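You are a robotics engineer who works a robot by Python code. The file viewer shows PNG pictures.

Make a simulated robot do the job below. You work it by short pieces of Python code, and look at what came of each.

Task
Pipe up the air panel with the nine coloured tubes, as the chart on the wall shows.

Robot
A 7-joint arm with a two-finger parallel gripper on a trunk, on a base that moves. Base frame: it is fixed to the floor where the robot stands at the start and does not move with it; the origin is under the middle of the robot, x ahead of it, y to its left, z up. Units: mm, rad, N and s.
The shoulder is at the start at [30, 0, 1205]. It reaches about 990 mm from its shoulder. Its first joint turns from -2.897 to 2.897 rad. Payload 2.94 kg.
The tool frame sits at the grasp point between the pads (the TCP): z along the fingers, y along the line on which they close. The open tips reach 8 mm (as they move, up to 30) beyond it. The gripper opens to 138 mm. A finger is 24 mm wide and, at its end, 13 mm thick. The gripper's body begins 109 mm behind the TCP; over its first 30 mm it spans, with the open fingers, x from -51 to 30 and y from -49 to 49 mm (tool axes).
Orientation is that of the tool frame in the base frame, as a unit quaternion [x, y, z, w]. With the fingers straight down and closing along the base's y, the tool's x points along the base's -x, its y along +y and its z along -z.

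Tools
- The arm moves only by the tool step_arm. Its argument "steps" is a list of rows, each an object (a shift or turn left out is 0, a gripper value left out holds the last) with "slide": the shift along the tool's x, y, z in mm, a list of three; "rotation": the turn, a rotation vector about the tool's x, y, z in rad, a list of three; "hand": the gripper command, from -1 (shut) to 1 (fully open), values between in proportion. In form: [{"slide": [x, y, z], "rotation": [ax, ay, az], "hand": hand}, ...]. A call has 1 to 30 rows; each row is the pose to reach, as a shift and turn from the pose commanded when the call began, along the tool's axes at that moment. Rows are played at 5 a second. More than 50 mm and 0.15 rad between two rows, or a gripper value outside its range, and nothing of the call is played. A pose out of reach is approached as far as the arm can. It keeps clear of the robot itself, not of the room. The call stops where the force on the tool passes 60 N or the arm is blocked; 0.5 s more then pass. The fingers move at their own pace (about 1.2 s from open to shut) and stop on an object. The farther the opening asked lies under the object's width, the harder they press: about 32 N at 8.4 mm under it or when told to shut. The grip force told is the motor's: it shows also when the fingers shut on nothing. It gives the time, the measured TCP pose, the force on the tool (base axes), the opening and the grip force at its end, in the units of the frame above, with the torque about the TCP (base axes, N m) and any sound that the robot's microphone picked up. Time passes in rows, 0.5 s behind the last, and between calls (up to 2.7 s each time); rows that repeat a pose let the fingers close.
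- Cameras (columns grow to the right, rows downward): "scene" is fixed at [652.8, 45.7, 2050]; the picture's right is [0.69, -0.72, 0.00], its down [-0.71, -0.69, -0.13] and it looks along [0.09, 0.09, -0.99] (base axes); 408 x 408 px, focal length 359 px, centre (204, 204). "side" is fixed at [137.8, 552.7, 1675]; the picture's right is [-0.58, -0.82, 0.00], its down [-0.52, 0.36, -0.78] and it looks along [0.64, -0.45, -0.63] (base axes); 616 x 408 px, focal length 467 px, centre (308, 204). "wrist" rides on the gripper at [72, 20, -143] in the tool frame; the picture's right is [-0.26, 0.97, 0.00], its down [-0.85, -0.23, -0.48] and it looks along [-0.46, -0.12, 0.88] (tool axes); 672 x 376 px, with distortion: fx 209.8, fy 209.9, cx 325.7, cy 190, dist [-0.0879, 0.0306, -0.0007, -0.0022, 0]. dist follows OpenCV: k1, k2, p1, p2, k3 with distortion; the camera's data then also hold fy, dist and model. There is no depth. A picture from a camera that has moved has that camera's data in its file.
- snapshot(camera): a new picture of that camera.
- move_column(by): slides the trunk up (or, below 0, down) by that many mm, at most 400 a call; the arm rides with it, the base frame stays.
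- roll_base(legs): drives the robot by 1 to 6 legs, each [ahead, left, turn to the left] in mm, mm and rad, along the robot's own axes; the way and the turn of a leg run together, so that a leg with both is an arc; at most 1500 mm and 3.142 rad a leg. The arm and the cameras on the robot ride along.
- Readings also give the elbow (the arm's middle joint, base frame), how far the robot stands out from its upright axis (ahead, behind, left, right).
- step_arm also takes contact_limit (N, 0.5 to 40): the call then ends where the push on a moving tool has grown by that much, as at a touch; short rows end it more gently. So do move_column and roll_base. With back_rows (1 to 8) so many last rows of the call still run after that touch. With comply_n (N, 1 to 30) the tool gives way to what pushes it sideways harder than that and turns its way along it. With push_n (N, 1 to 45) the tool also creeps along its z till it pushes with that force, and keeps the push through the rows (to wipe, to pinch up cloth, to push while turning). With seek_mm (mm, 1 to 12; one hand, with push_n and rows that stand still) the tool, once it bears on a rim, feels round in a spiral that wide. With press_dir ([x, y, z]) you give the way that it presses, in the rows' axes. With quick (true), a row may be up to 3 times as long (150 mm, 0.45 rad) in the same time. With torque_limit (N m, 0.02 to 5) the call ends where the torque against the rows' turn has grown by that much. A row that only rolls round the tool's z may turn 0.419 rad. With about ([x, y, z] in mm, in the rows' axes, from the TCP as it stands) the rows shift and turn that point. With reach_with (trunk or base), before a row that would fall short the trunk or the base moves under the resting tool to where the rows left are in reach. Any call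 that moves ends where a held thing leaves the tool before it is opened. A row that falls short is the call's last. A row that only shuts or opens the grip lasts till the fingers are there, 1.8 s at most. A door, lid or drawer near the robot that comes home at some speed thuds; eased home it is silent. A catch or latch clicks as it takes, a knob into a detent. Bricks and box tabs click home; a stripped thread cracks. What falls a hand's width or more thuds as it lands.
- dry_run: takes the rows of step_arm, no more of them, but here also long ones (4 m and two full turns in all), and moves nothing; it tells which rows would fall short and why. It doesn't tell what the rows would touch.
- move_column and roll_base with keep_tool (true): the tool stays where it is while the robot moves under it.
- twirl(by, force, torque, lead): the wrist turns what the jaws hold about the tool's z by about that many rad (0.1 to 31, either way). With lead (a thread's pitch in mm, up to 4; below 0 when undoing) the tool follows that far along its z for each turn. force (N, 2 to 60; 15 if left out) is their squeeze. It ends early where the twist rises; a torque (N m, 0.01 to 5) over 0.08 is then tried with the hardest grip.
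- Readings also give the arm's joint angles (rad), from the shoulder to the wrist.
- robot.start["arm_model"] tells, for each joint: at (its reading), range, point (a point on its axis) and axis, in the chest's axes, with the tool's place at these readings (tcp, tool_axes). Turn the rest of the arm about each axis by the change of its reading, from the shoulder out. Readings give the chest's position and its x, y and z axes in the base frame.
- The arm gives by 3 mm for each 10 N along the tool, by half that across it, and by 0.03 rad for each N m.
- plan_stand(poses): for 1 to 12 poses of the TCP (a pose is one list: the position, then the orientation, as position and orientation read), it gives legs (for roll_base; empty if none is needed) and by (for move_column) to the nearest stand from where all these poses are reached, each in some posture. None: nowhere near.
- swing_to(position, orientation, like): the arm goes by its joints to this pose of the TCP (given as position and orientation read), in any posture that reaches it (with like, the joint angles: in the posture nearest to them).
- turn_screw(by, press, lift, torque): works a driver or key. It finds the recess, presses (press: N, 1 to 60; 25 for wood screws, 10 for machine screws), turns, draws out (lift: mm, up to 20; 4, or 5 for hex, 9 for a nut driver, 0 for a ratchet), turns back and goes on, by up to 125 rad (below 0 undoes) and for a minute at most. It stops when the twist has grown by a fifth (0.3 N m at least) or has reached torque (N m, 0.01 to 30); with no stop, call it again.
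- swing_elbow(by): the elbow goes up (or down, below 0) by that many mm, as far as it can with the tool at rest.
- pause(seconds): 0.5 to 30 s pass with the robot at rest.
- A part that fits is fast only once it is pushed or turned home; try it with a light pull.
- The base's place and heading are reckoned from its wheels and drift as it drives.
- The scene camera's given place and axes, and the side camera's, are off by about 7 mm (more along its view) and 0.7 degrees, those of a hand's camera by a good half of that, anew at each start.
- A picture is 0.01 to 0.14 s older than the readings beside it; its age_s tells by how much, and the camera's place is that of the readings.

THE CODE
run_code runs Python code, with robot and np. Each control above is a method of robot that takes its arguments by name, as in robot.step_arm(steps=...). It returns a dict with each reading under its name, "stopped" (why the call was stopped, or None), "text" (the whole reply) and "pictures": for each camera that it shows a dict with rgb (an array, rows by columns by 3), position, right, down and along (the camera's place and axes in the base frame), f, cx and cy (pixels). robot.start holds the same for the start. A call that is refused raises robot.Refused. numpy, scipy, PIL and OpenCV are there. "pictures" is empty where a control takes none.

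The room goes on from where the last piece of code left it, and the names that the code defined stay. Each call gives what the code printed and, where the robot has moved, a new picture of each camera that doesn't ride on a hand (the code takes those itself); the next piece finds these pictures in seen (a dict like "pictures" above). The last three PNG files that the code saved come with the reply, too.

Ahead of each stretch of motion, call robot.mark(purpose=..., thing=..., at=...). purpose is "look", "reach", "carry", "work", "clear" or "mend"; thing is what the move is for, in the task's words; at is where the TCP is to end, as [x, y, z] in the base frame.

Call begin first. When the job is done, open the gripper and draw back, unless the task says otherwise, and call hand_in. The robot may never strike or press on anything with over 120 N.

Request:
begin()

```text
The code runs in /workdir/runs/start0.
time: 0.0
position: [477.9, 30.7, 1266.6]
orientation: [0.0, 1.0, 0.0, 0.0]
contact_force: [-0.7, -0.2, 0.6]
wrist_torque: [0.01, 0.0, 0.0]
grip_width: 138.3
grip_force: 0.1
joint angles: [-0.105, 0.18, -0.04, 1.529, 0.007, 1.433, 0.065]
elbow: [127.9, 11.2, 1554.7]
trunk travel left (down, up): [-425.0, 29.0]
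robot x, y, heading: [-2.4, -0.2, -0.002]
stands out: [529.0, 283.0, 283.0, 283.0]
chest position: [0.3, 0.5, 1204.9]
chest axes: [[1.0, 0.0, 0.0], [0.0, 1.0, 0.0], [0.0, 0.0, 1.0]]
at 0 s; pictures: scene, side
```

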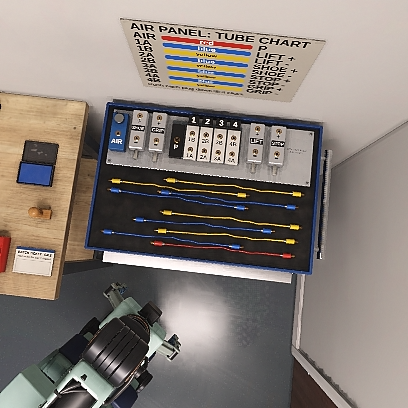

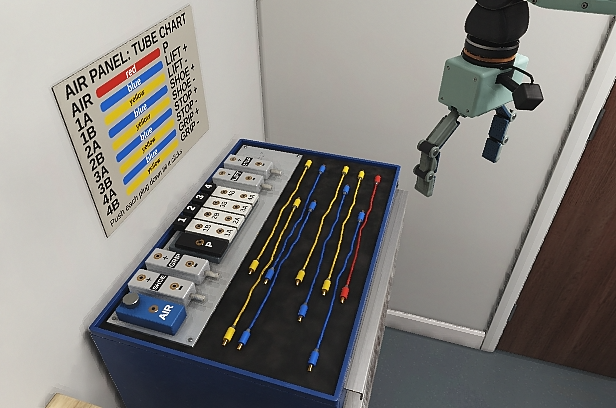

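```python
import numpy as np, cv2, json
from PIL import Image
print(robot.start.keys())
for k,v in robot.start.items():
    if k not in('pictures','text'): print(k,v)
P=robot.start['pictures']
for k,v in P.items():
    print(k,{a:b for a,b in v.items() if a!='rgb'})
def up(rgb,name,s=3,box=None):
    im=Image.fromarray(rgb)
    if box: im=im.crop(box)
    im.resize((int(im.width*s),int(im.height*s)),Image.LANCZOS).save(name)
up(P['scene']['rgb'],'scene.png',5,(70,0,350,290))
up(P['side']['rgb'],'side.png',3.5,(40,0,430,408))
w=robot.snapshot(camera='wrist')
print(w.keys())
w=w['pictures']['wrist']
print({a:b for a,b in w.items() if a!='rgb'})
up(w['rgb'],'wrist.png',2)
```

```text
dict_keys(['stopped', 'text', 'time', 'position', 'orientation', 'contact_force', 'wrist_torque', 'grip_width', 'grip_force', 'joint angles', 'elbow', 'trunk travel left (down, up)', 'robot x, y, heading', 'stands out', 'chest position', 'chest axes', 'pictures', 'arm_model'])
stopped None
time 0.0
position [477.9, 30.7, 1266.6]
orientation [0.0, 1.0, 0.0, 0.0]
contact_force [-0.7, -0.2, 0.6]
wrist_torque [0.01, 0.0, 0.0]
grip_width 138.3
grip_force 0.1
joint angles [-0.105, 0.18, -0.04, 1.529, 0.007, 1.433, 0.065]
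elbow [127.9, 11.2, 1554.7]
trunk travel left (down, up) [-425.0, 29.0]
robot x, y, heading [-2.4, -0.2, -0.002]
stands out [529.0, 283.0, 283.0, 283.0]
chest position [0.3, 0.5, 1204.9]
chest axes [[1.0, 0.0, 0.0], [0.0, 1.0, 0.0], [0.0, 0.0, 1.0]]
arm_model {'at': [-0.10402, 0.17959, -0.03979, 1.52891, 0.00716, 1.43309, 0.0637], 'range': [[-2.86234, 2.86234], [-1.46608, 2.05949], [-2.56563, 2.56563], [0.03491, 2.56563], [-2.86234, 2.86234], [-2.00713, 2.00713], [-3.00197, 3.00197]], 'point': [[30.0, 0.0, -140.0], [30.0, 0.0, 0.0], [49.2, 2.0, 106.3], [127.6, 8.8, 348.1], [243.0, 16.4, 366.6], [478.2, 31.5, 333.9], [478.2, 31.5, 263.9]], 'axis': [[0.0, 0.0, -1.0], [-0.1039, 0.9946, 0.0], [0.1777, 0.0186, 0.9839], [-0.0648, 0.9979, -0.0071], [0.9885, 0.0632, -0.1372], [-0.0638, 0.998, 0.0], [0.0, 0.0, -1.0]], 'slides': [False, False, False, False, False, False, False], 'tcp': [478.2, 31.5, 61.9], 'tool_axes': [[-1.0, -0.0001, 0.0], [-0.0001, 1.0, 0.0], [0.0, 0.0, -1.0]]}
scene {'position': array([ 652.8,   45.7, 2050. ]), 'right': array([ 0.6937, -0.7203,  0.    ]), 'down': array([-0.7143, -0.688 , -0.1281]), 'along': array([ 0.0923,  0.0889, -0.9918]), 'f': 359.2, 'cx': 204.0, 'cy': 204.0, 'age_s': 0.103}
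wrist {'position': array([ 405. ,   49.8, 1409.2]), 'right': array([2.628e-01, 9.649e-01, 1.000e-04]), 'down': array([ 0.8489, -0.2312,  0.4753]), 'along': array([ 0.4587, -0.1248, -0.8798]), 'f': 209.8, 'cx': 325.7, 'cy': 190.0, 'fy': 209.9, 'dist': array([-0.0879,  0.0306, -0.0007, -0.0022,  0.    ]), 'model': 'radial', 'age_s': 0.031}
side {'position': array([ 137.8,  552.7, 1675. ]), 'right': array([-0.5756, -0.8177,  0.    ]), 'down': array([-0.5153,  0.3627, -0.7765]), 'along': array([ 0.635 , -0.447 , -0.6301]), 'f': 466.6, 'cx': 308.0, 'cy': 204.0, 'age_s': 0.066}
dict_keys(['stopped', 'text', 'taken', 'pictures'])
{'position': array([ 405. ,   49.8, 1409.2]), 'right': array([2.628e-01, 9.649e-01, 1.000e-04]), 'down': array([ 0.8489, -0.2312,  0.4753]), 'along': array([ 0.4587, -0.1248, -0.8798]), 'f': 209.8, 'cx': 325.7, 'cy': 190.0, 'fy': 209.9, 'dist': array([-0.0879,  0.0306, -0.0007, -0.0022,  0.    ]), 'model': 'radial', 'age_s': 0.031}
at 0 s; pictures: scene.png, side.png, wrist.png
```

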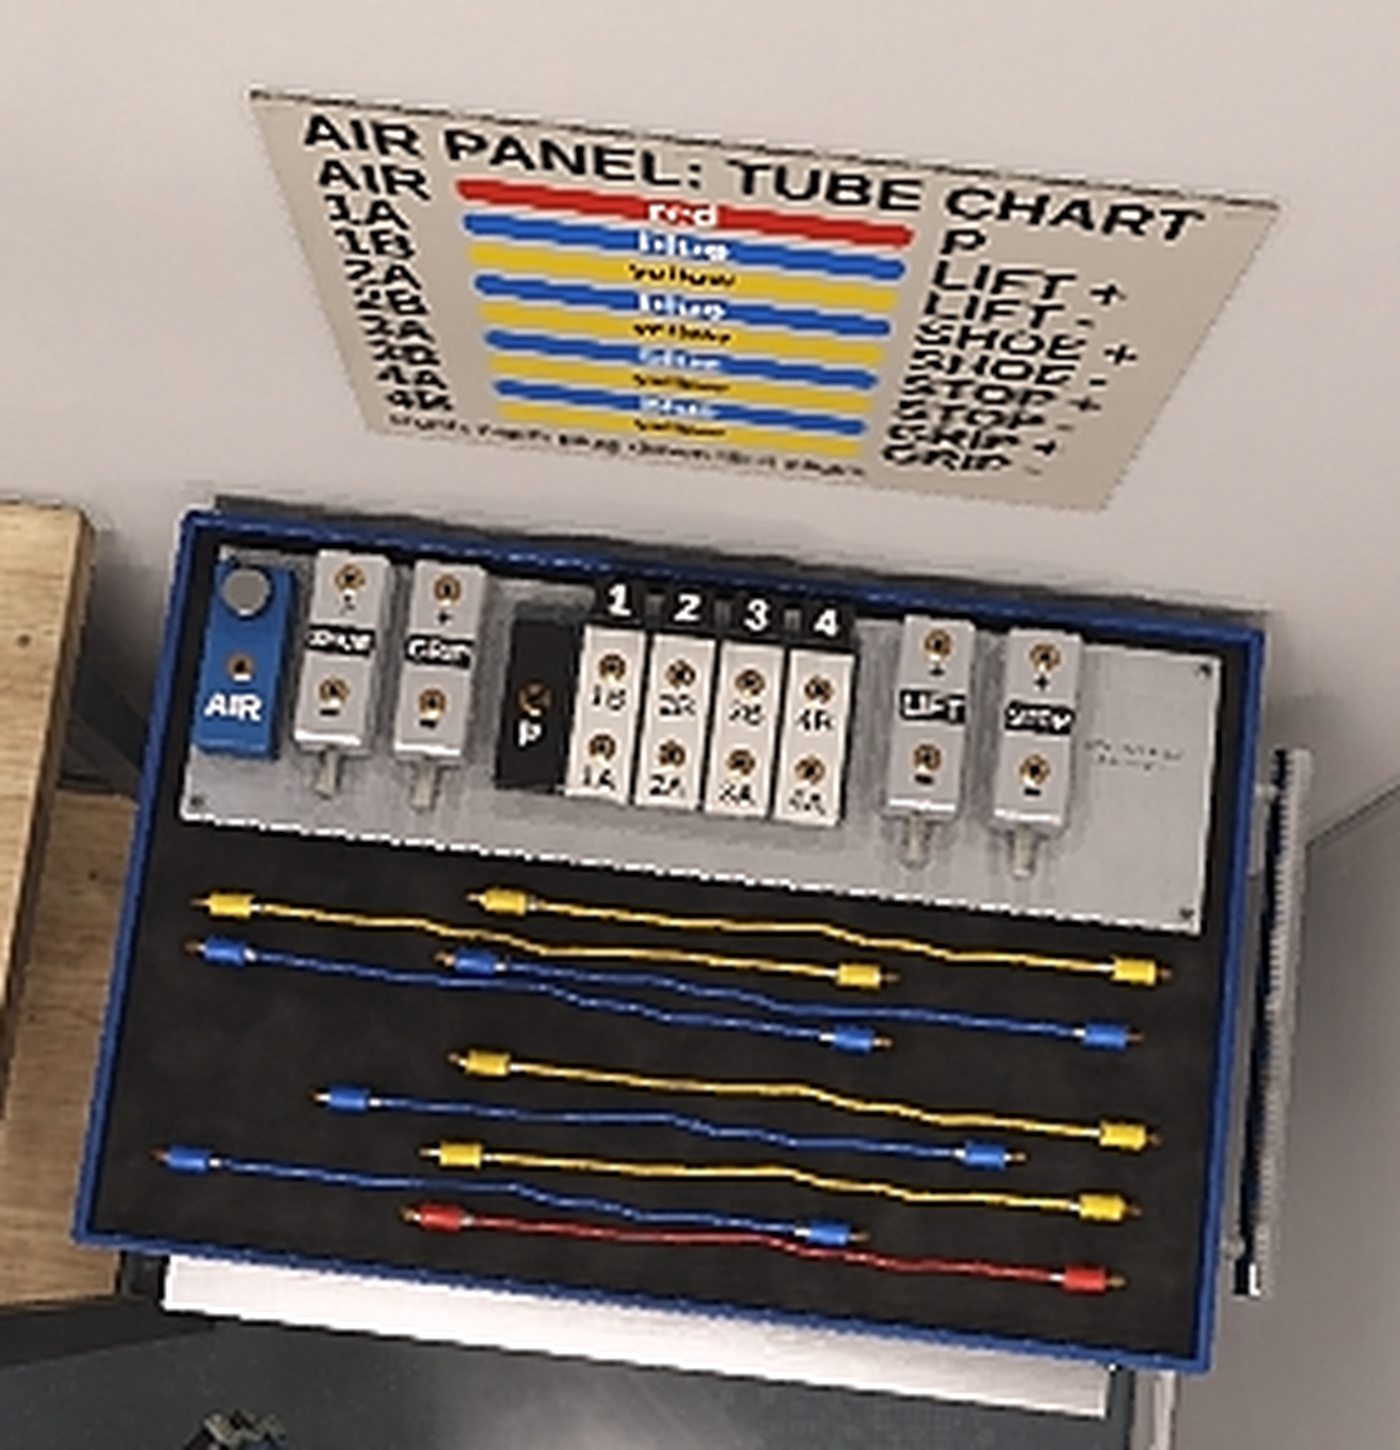

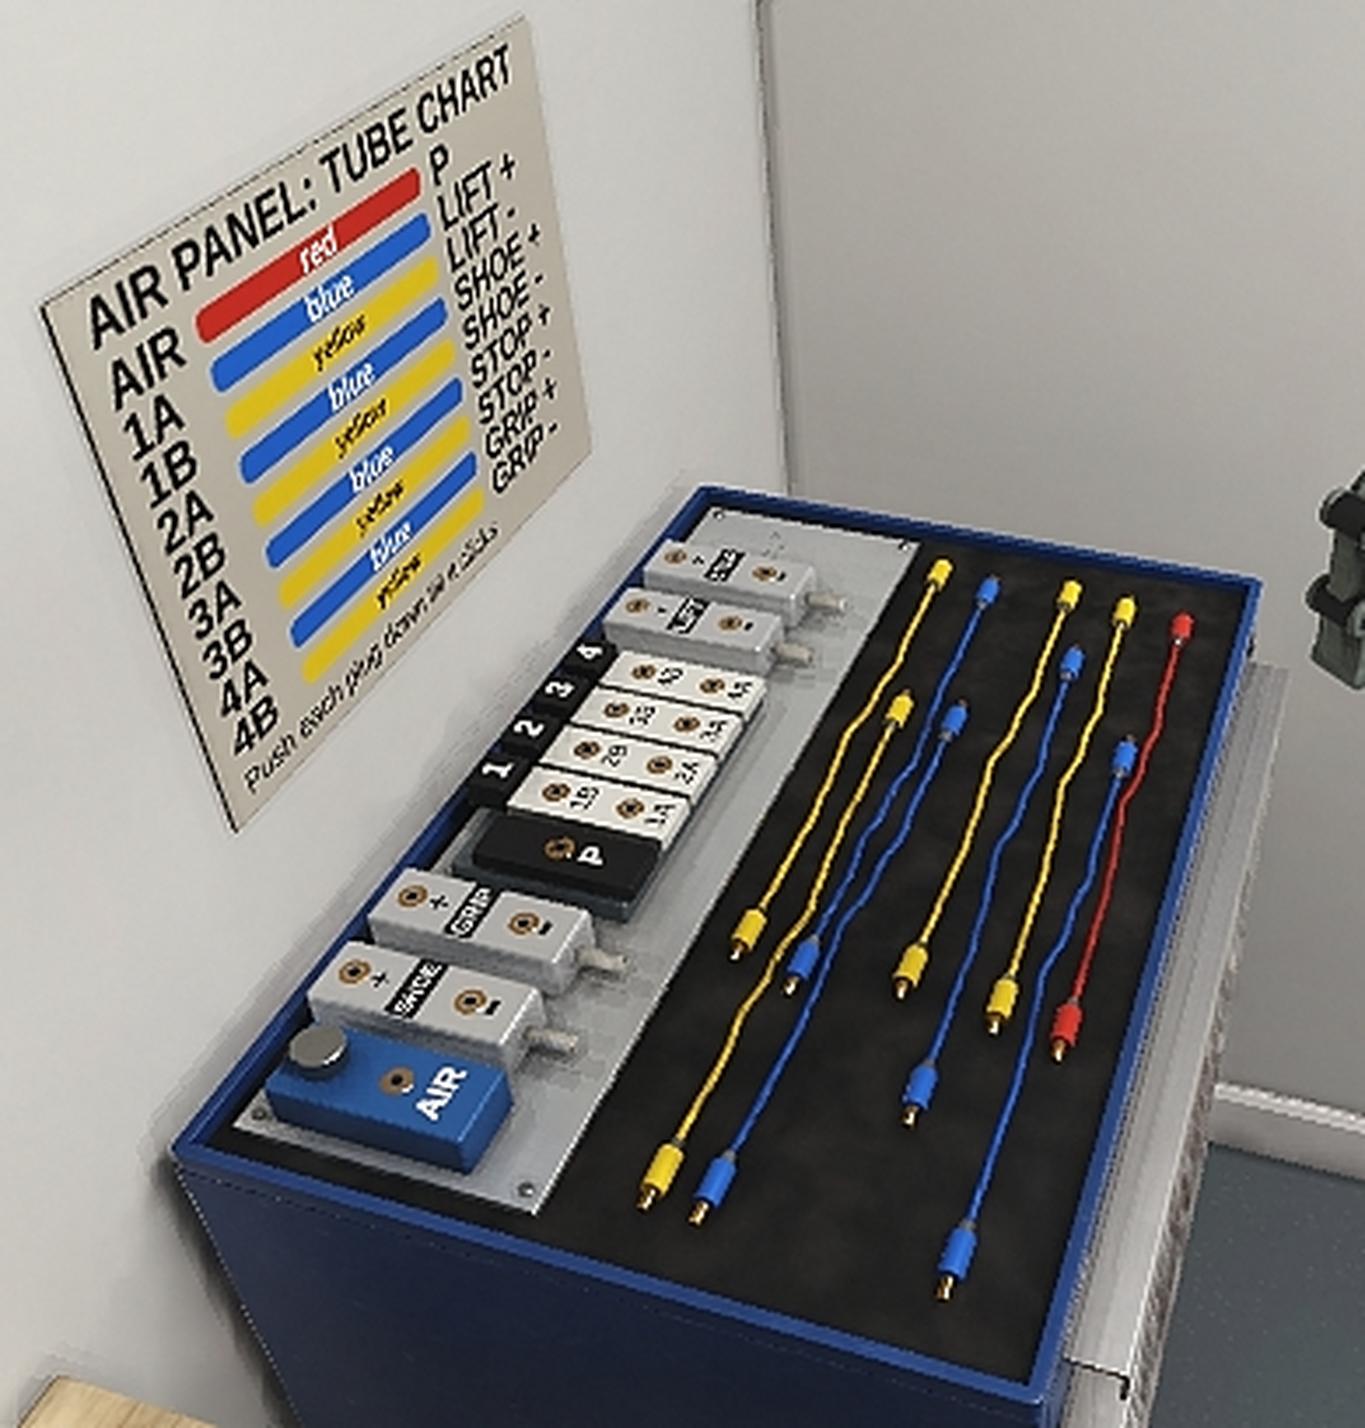

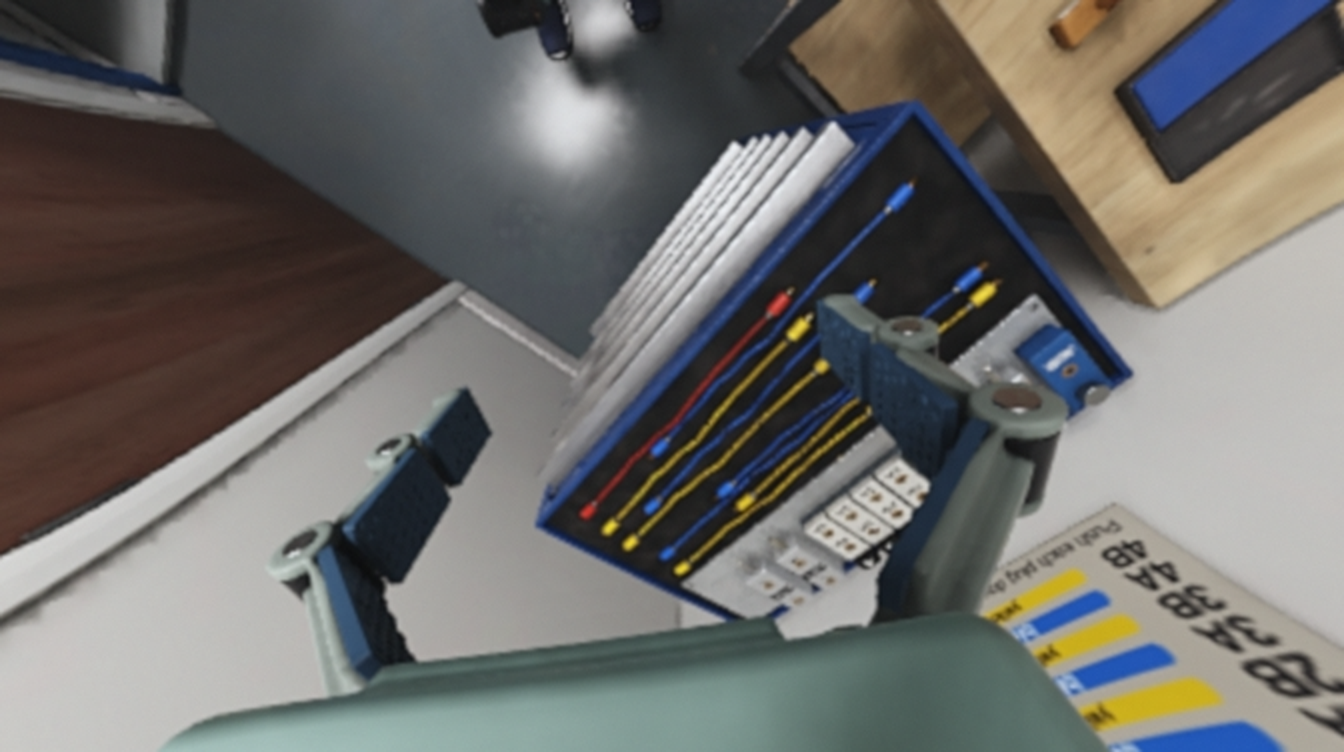

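```python
def snap(cam,n=1):
    ims=[]
    for i in range(n):
        p=robot.snapshot(camera=cam)['pictures'][cam]
        ims.append(p['rgb'].astype(np.float32))
    p=dict(p); p['rgb']=np.clip(np.mean(ims,0)+.5,0,255).astype(np.uint8); p['std']=float(np.std(ims,0).mean())
    return p
import time
t=time.time()
S0=snap('scene',6);D0=snap('side',6);W0=snap('wrist',6)
print(time.time()-t,S0['std'],D0['std'],W0['std'])
from PIL import ImageDraw
def grid(rgb,name,box,s,step=10,marks=None):
    im=Image.fromarray(rgb).crop(box); im=im.resize((im.width*s,im.height*s),Image.BICUBIC)
    d=ImageDraw.Draw(im)
    if step:
      for x in range((box[0]//step+1)*step,box[2],step):
        X=(x-box[0]+.5)*s; d.line([(X,0),(X,8)],fill=(0,255,0)); d.text((X+2,8),str(x),fill=(0,255,0))
      for y in range((box[1]//step+1)*step,box[3],step):
        Y=(y-box[1]+.5)*s; d.line([(0,Y),(8,Y)],fill=(0,255,0)); d.text((10,Y-4),str(y),fill=(0,255,0))
    if marks is not None:
        for m in marks:
            X=(m[0]-box[0]+.5)*s;Y=(m[1]-box[1]+.5)*s
            d.line([(X-5,Y),(X+5,Y)],fill=(255,0,255));d.line([(X,Y-5),(X,Y+5)],fill=(255,0,255))
    im.save(name)
grid(S0['rgb'],'a.png',(100,100,320,190),7)
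grid(D0['rgb'],'b.png',(100,140,300,340),7)
print(robot.snapshot(camera='wrist')['text'])
```

```text
12.568553447723389 0.6558827757835388 0.6747836470603943 3.9300460815429688
taken
at 0 s; pictures: a.png, b.png
```

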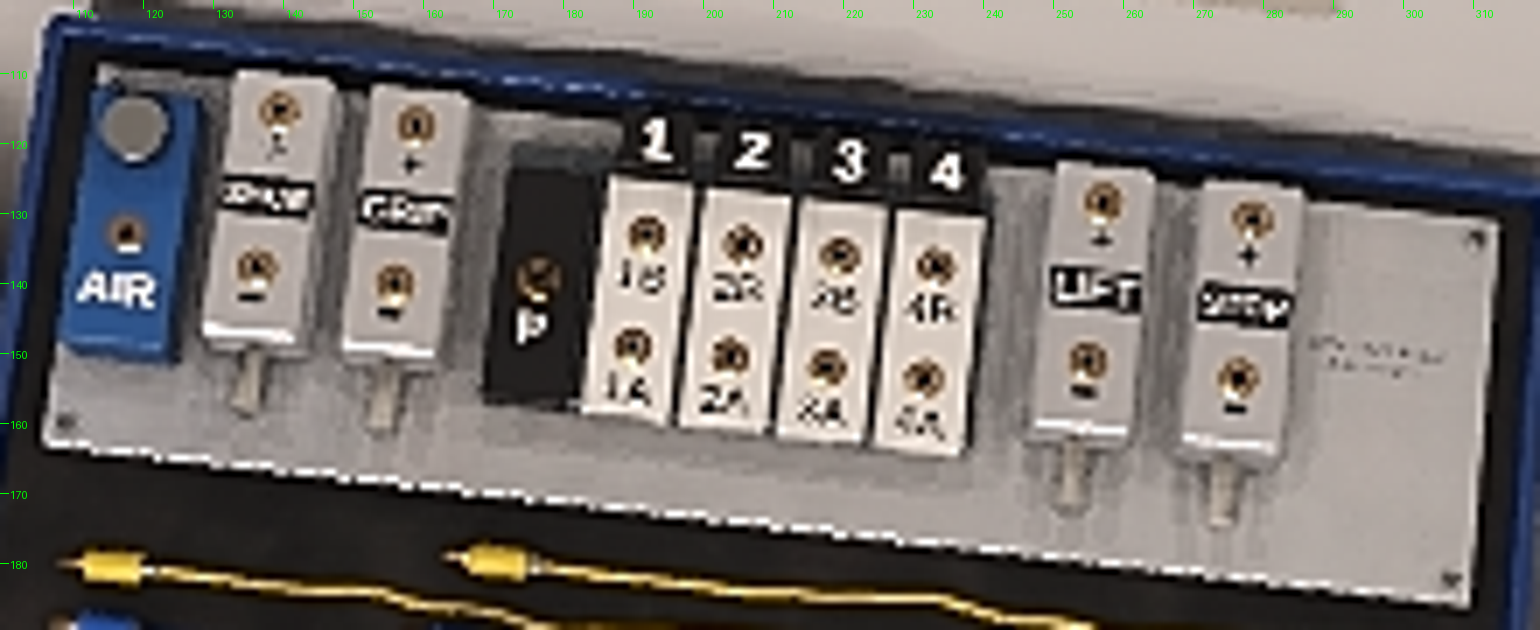

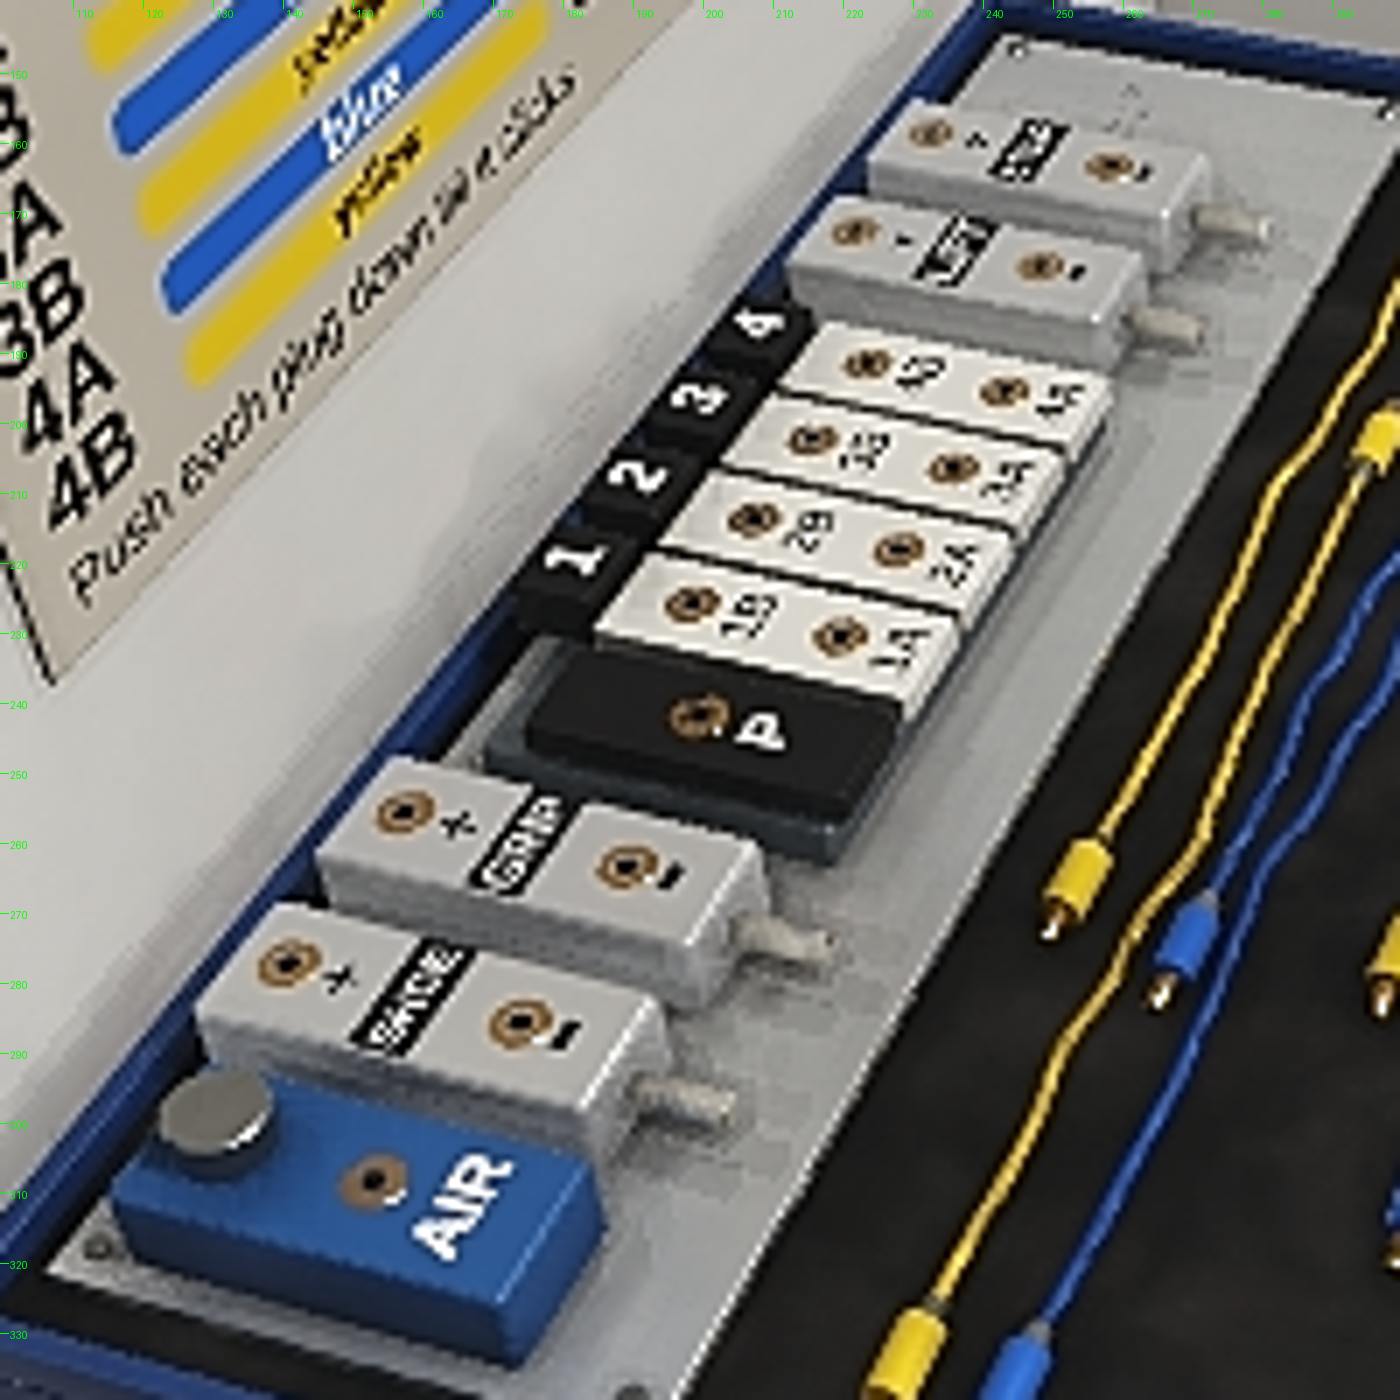

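```python
from scipy.spatial.transform import Rotation as Rot
from scipy.optimize import least_squares
np.set_printoptions(precision=1,suppress=True,linewidth=160)
def camR(c):
    R=np.array([c['right'],c['down'],c['along']],float); u,s,vt=np.linalg.svd(R); return u@vt
def camK(c): return np.array([[c['f'],0,c['cx']],[0,c.get('fy',c['f']),c['cy']],[0,0,1.]])
PO=0.0
def ray(c,uv):
    uv=np.array(uv,float).reshape(-1,1,2)+c.get('po',0.5)
    n=cv2.undistortPointsIter(uv,camK(c),np.array(c.get('dist',np.zeros(5)),float),None,None,(3,50,1e-9)).reshape(-1,2)
    d=np.c_[n,np.ones(len(n))]@camR(c); d/=np.linalg.norm(d,axis=1)[:,None]
    return d[0] if len(d)==1 else d
def proj(c,X):
    X=np.array(X,float).reshape(-1,3); Y=(X-c['position'])@camR(c).T
    uv,_=cv2.projectPoints(Y,np.zeros(3),np.zeros(3),camK(c),np.array(c.get('dist',np.zeros(5)),float))
    uv=uv.reshape(-1,2)-c.get('po',0.5)
    return uv[0] if len(uv)==1 else uv
def tri(obs):
    A=np.zeros((3,3));b=np.zeros(3)
    for c,uv in obs:
        d=ray(c,uv);M=np.eye(3)-np.outer(d,d);A+=M;b+=M@c['position']
    X=np.linalg.solve(A,b)
    return X,[np.linalg.norm(np.cross(X-c['position'],ray(c,uv))) for c,uv in obs]
def onz(c,uv,z):
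    d=ray(c,uv); 
    if d.ndim==1: return c['position']+d*(z-c['position'][2])/d[2]
    return c['position']+d*((z-c['position'][2])/d[:,2])[:,None]
sa={'AIR':(126,233),'SHOE+':(280,110),'SHOE-':(257,267),'GRIP+':(416,125),'GRIP-':(395,283),'P':(539,277),'1B':(646,234),'2B':(743,244),'3B':(840,255),'4B':(936,265),'1A':(633,346),'2A':(730,357),'3A':(827,368),'4A':(924,379),'LIFT+':(1103,202),'LIFT-':(1087,360),'STOP+':(1252,219),'STOP-':(1238,378)}
sb={'AIR':(374,1181),'SHOE+':(289,963),'SHOE-':(521,1023),'GRIP+':(404,812),'GRIP-':(627,867),'P':(699,716),'1B':(692,604),'2B':(753,519),'3B':(812,439),'4B':(868,363),'1A':(841,637),'2A':(899,550),'3A':(954,468),'4A':(1004,391),'LIFT+':(855,231),'LIFT-':(1040,267),'STOP+':(931,133),'STOP-':(1110,166)}
sa={k:np.array(v)/7+[100,100]-np.array(.5) for k,v in sa.items()}
sb={k:np.array(v)/7+[100,140]-np.array(.5) for k,v in sb.items()}
SK0={}
for k in sa:
    X,e=tri([(S0,sa[k]),(D0,sb[k])]);SK0[k]=X;print(k,X,np.array(e))
grid(S0['rgb'],'a.png',(80,165,320,280),6)
grid(D0['rgb'],'b.png',(210,145,410,390),6)
```

```text
AIR [ 725.2  473.8 1008.9] [0.7 0.7]
SHOE+ [ 809.8  465.6 1008.3] [0.9 0.9]
SHOE- [ 753.5  422.7 1008.5] [0.7 0.7]
GRIP+ [ 845.8  418.7 1008.9] [1.3 1.3]
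GRIP- [ 789.8  375.7 1008.5] [1.2 1.2]
P [ 834.4  333.2 1008.4] [1.2 1.2]
1B [ 879.9  313.7 1009.1] [1.6 1.6]
2B [ 905.7  280.8 1009.2] [1.8 1.8]
3B [ 931.   247.5 1009.4] [1.9 1.9]
4B [ 955.9  214.6 1010.3] [1.7 1.7]
1A [ 840.7  283.2 1008.8] [1.5 1.5]
2A [ 865.9  250.2 1009.2] [1.7 1.7]
3A [ 891.1  217.1 1009.7] [1.8 1.8]
4A [ 916.4  184.4 1010. ] [2.2 2.2]
LIFT+ [1026.3  182.8 1010.1] [2.4 2.4]
LIFT- [ 970.5  140.2 1010. ] [2.2 2.2]
STOP+ [1065.   131.8 1010.8] [2.6 2.6]
STOP- [1009.3   88.9 1010.5] [2.6 2.6]
at 0 s; pictures: a.png, b.png
```

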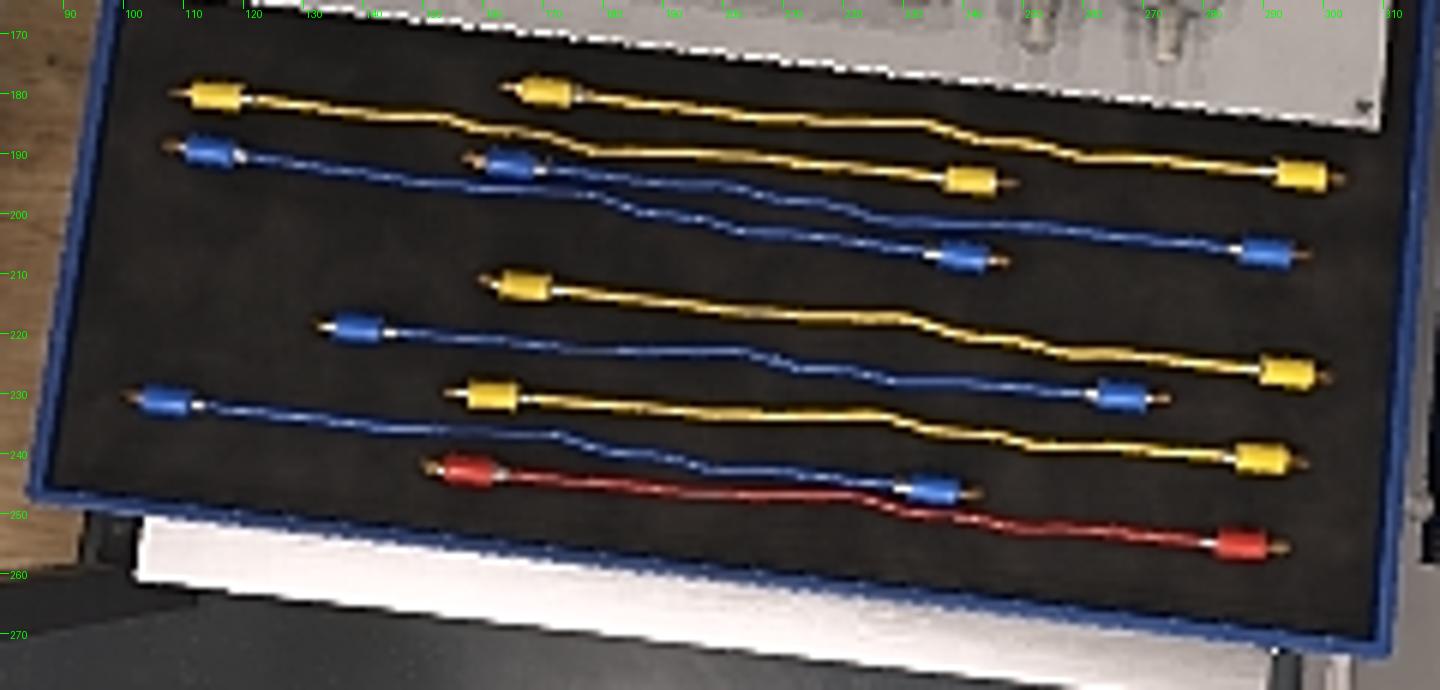

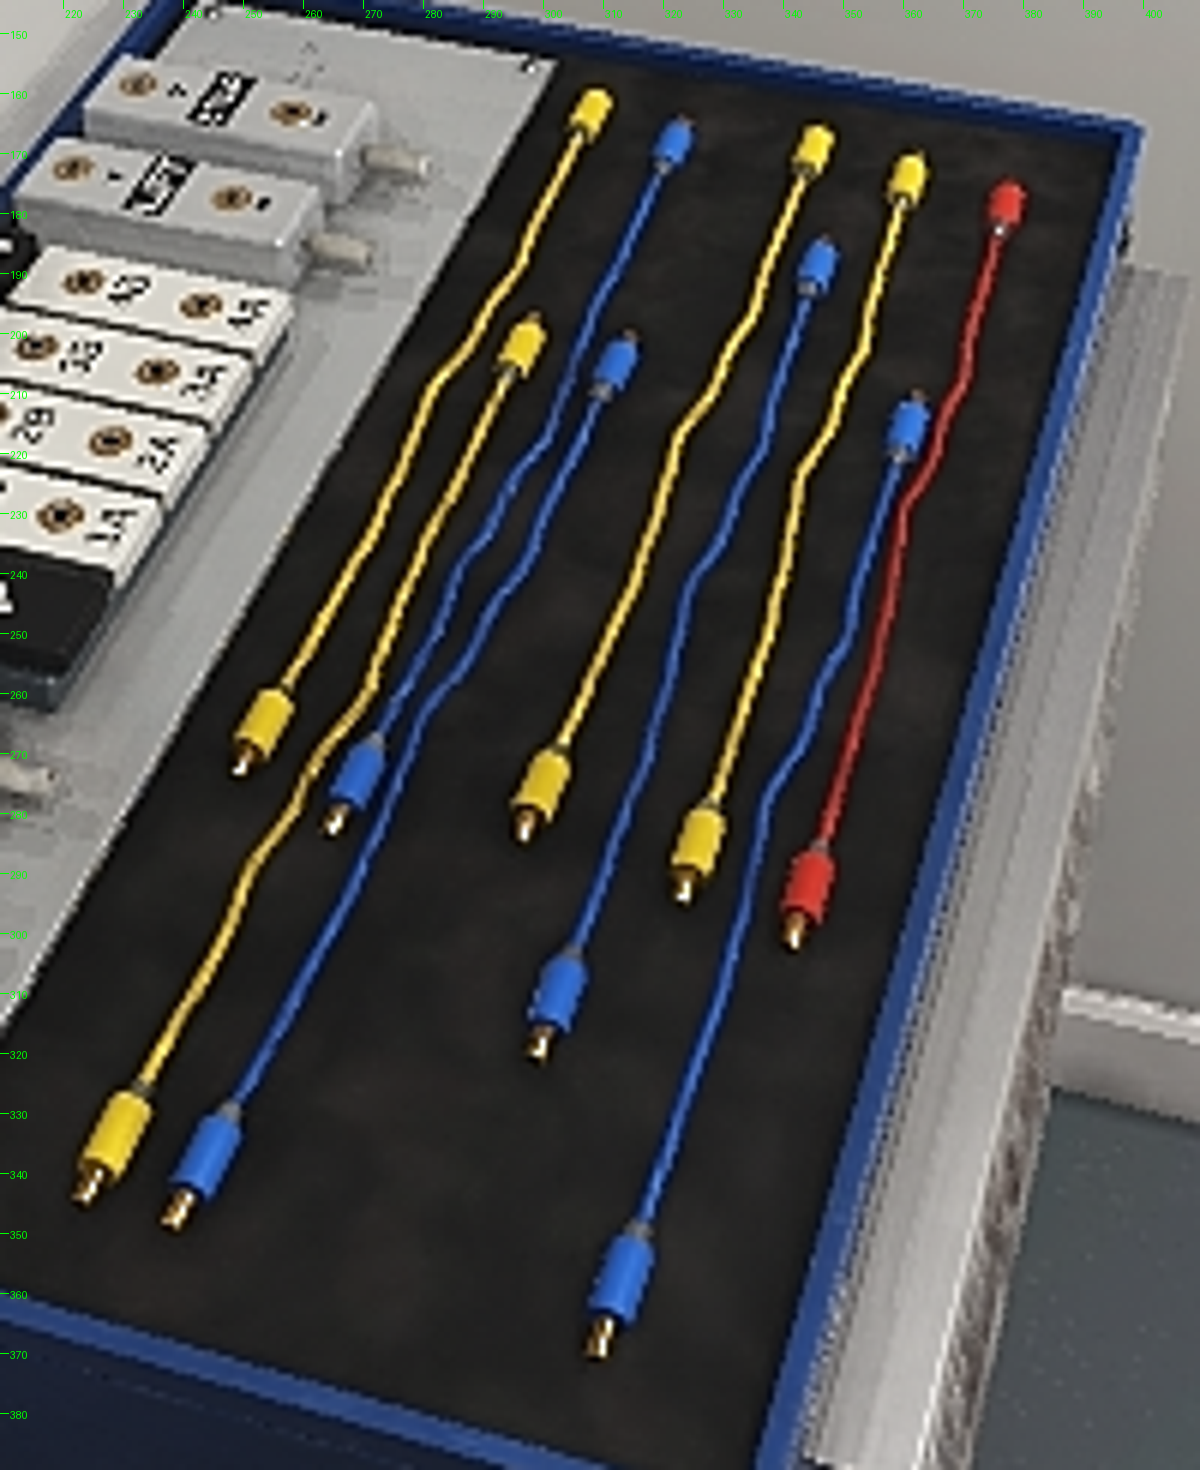

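```python
pa={'Y1L':(545,92),'Y1R':(1302,175),'Y2L':(216,96),'Y2R':(970,181),'B1L':(509,164),'B1R':(1267,253),'B2L':(209,151),'B2R':(963,257),'Y3L':(524,286),'Y3R':(1287,373),'B3L':(358,328),'B3R':(1121,397),'Y4L':(492,395),'Y4R':(1262,459),'B4L':(166,402),'B4R':(933,491),'RL':(468,470),'RR':(1241,545)}
pb={'Y1L':(264,722),'Y1R':(591,111),'Y2L':(115,1134),'Y2R':(522,346),'B1L':(355,776),'B1R':(673,143),'B2L':(207,1156),'B2R':(616,361),'Y3L':(542,784),'Y3R':(813,148),'B3L':(558,993),'B3R':(818,264),'Y4L':(698,843),'Y4R':(908,177),'B4L':(621,1276),'B4R':(908,423),'RL':(808,886),'RR':(1005,202)}
pa={k:np.array(v)/6+[80,165]-np.array(.5) for k,v in pa.items()}
pb={k:np.array(v)/6+[210,145]-np.array(.5) for k,v in pb.items()}
# panel frame: u to the right (along the row), v away to the wall
d=SK0['STOP+']-SK0['SHOE+']; th=np.arctan2(d[1],d[0]); print(np.degrees(th))
U=np.array([np.cos(th),np.sin(th),0]);V=np.array([-U[1],U[0],0]);Z=np.array([0,0,1.])
O=np.array([SK0['1A'][0],SK0['1A'][1],0]); RP=np.c_[U,V,Z]
def toP(X): return (np.array(X,float)-O)@RP
def toB(p): return np.array(p,float)@RP.T+O
for k in SK0: print(k,toP(SK0[k]))
PL0={}
for k in pa:
    X,e=tri([(S0,pa[k]),(D0,pb[k])]);PL0[k]=X;print(k,X,toP(X),np.array(e))
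print('robot',toP([0,0,0]),'tcp',toP(robot.start['position']))
def s5(x,y): return np.array([70+x/5-.5,y/5-.5])
def d35(x,y): return np.array([40+x/3.5-.5,y/3.5-.5])
for n,a,b in [('rimBL',s5(187,513),d35(173,1150)),('rimBR',s5(1265,627),d35(700,487)),('rimFR',s5(1210,1370),d35(1262,580)),('rimFL',s5(75,1240),d35(1040,1400)),('chartTL',s5(251,95),d35(43,305)),('chartTR',s5(1279,207),d35(525,17)),('chartBL',s5(372,433),d35(235,832)),('chartBR',s5(1108,510),d35(592,450)),('knob',s5(245,592),d35(316,1047)),('v1',s5(620,603),d35(497,767)),('plateFL',s5(180,818),d35(537,1213)),('plateFR',s5(1199,932),d35(921,544))]:
    X,e=tri([(S0,a),(D0,b)]);print(n,X,toP(X),np.array(e))
up(S0['rgb'],'a.png',3)
up(D0['rgb'],'b.png',2)
```

```text
-52.595886174866905
AIR [-221.5   24.  1008.9]
SHOE+ [-163.6   86.2 1008.3]
SHOE- [-163.7   15.5 1008.5]
GRIP+ [-104.5   86.4 1008.9]
GRIP- [-104.3   15.7 1008.5]
P [ -43.5   25.3 1008.4]
1B [  -0.4   49.7 1009.1]
2B [  41.4   50.1 1009.2]
3B [  83.2   50.  1009.4]
4B [ 124.5   49.8 1010.3]
1A [   0.     0.  1008.8]
2A [  41.6   -0.  1009.2]
3A [  83.1   -0.1 1009.7]
4A [ 124.5    0.1 1010. ]
LIFT+ [ 192.6   86.4 1010.1]
LIFT- [ 192.5   16.2 1010. ]
STOP+ [ 256.5   86.2 1010.8]
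STOP- [ 256.8   15.9 1010.5]
Y1L [735.2 264.3 983.9] [-49.1 -95.3 983.9] [1.2 1.2]
Y1R [968.9 -37.2 984.6] [332.4 -92.8 984.6] [2.7 2.7]
Y2L [618.6 382.2 982.7] [-213.5 -116.3  982.7] [0.8 0.8]
Y2R [850.9  79.9 984.6] [ 167.8 -115.4  984.6] [2.1 2.1]
B1L [696.7 251.7 983.7] [ -62.4 -133.5  983.7] [1.4 1.4]
B1R [927.2 -50.9 985.8] [ 318.  -134.3  985.8] [2.6 2.6]
B2L [596.5 364.2 983.1] [-212.7 -144.8  983.1] [0.6 0.6]
B2R [820.4  56.3 986.2] [ 168.  -154.   986.2] [2.2 2.2]
Y3L [658.3 203.1 983.6] [ -47.1 -193.6  983.6] [1.4 1.4]
Y3R [889.9 -98.2 985.6] [ 332.8 -192.6  985.6] [2.7 2.7]
B3L [585.9 247.4 983. ] [-126.3 -224.2  983. ] [0.9 0.9]
B3R [823.9 -47.3 986.2] [ 252.4 -214.2  986.2] [2.3 2.3]
Y4L [608.7 176.3 983.3] [ -56.  -249.3  983.3] [1.3 1.3]
Y4R [ 850.  -117.7  985.6] [ 324.1 -236.2  985.6] [2.6 2.6]
B4L [494.5 289.3 984.7] [-215.1 -271.4  984.7] [0.9 0.9]
B4R [726.  -12.2 986.9] [ 165.  -270.5  986.9] [2.2 2.2]
RL [574.3 158.7 983.6] [ -62.9 -287.3  983.6] [1.1 1.1]
RR [ 811.7 -138.2  986.7] [ 317.1 -279.   986.7] [2.7 2.7]
robot [-285.7 -839.9    0. ] tcp [ -19.8 -441.6 1266.6]
rimBL [773.2 579.6 980.9] [-276.5  126.4  980.9] [0.5 0.5]
rimBR [1185.2   48.7  981.4] [395.5 131.2 981.4] [2.7 2.7]
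rimFR [ 823.3 -227.6  984.4] [ 395.2 -324.1  984.4] [1.5 1.5]
rimFL [414.5 303.  983.8] [-274.6 -326.6  983.8] [0.2 0.2]
chartTL [ 869.9  490.8 1378.5] [-147.1  149.3 1378.5] [1.5 1.5]
chartTR [1122.9  160.7 1379. ] [ 268.8  149.7 1379. ] [3.3 3.3]
chartBL [ 869.5  491.1 1079.1] [-147.6  149.1 1079.1] [2.6 2.6]
chartBR [1126.7  158.5 1079.2] [ 272.8  151.4 1079.2] [3. 3.]
knob [ 758.9  500.5 1020.1] [-222.3   67.  1020.1] [1.4 1.4]
v1 [ 910.5  336.1 1018.5] [   0.4   87.6 1018.5] [2.7 2.7]
plateFL [634.7 443.8 978.2] [-252.6  -66.1  978.2] [0.3 0.3]
plateFR [1013.7  -50.1  981.1] [369.9 -65.  981.1] [1.9 1.9]
at 0 s; pictures: a.png, b.png
```

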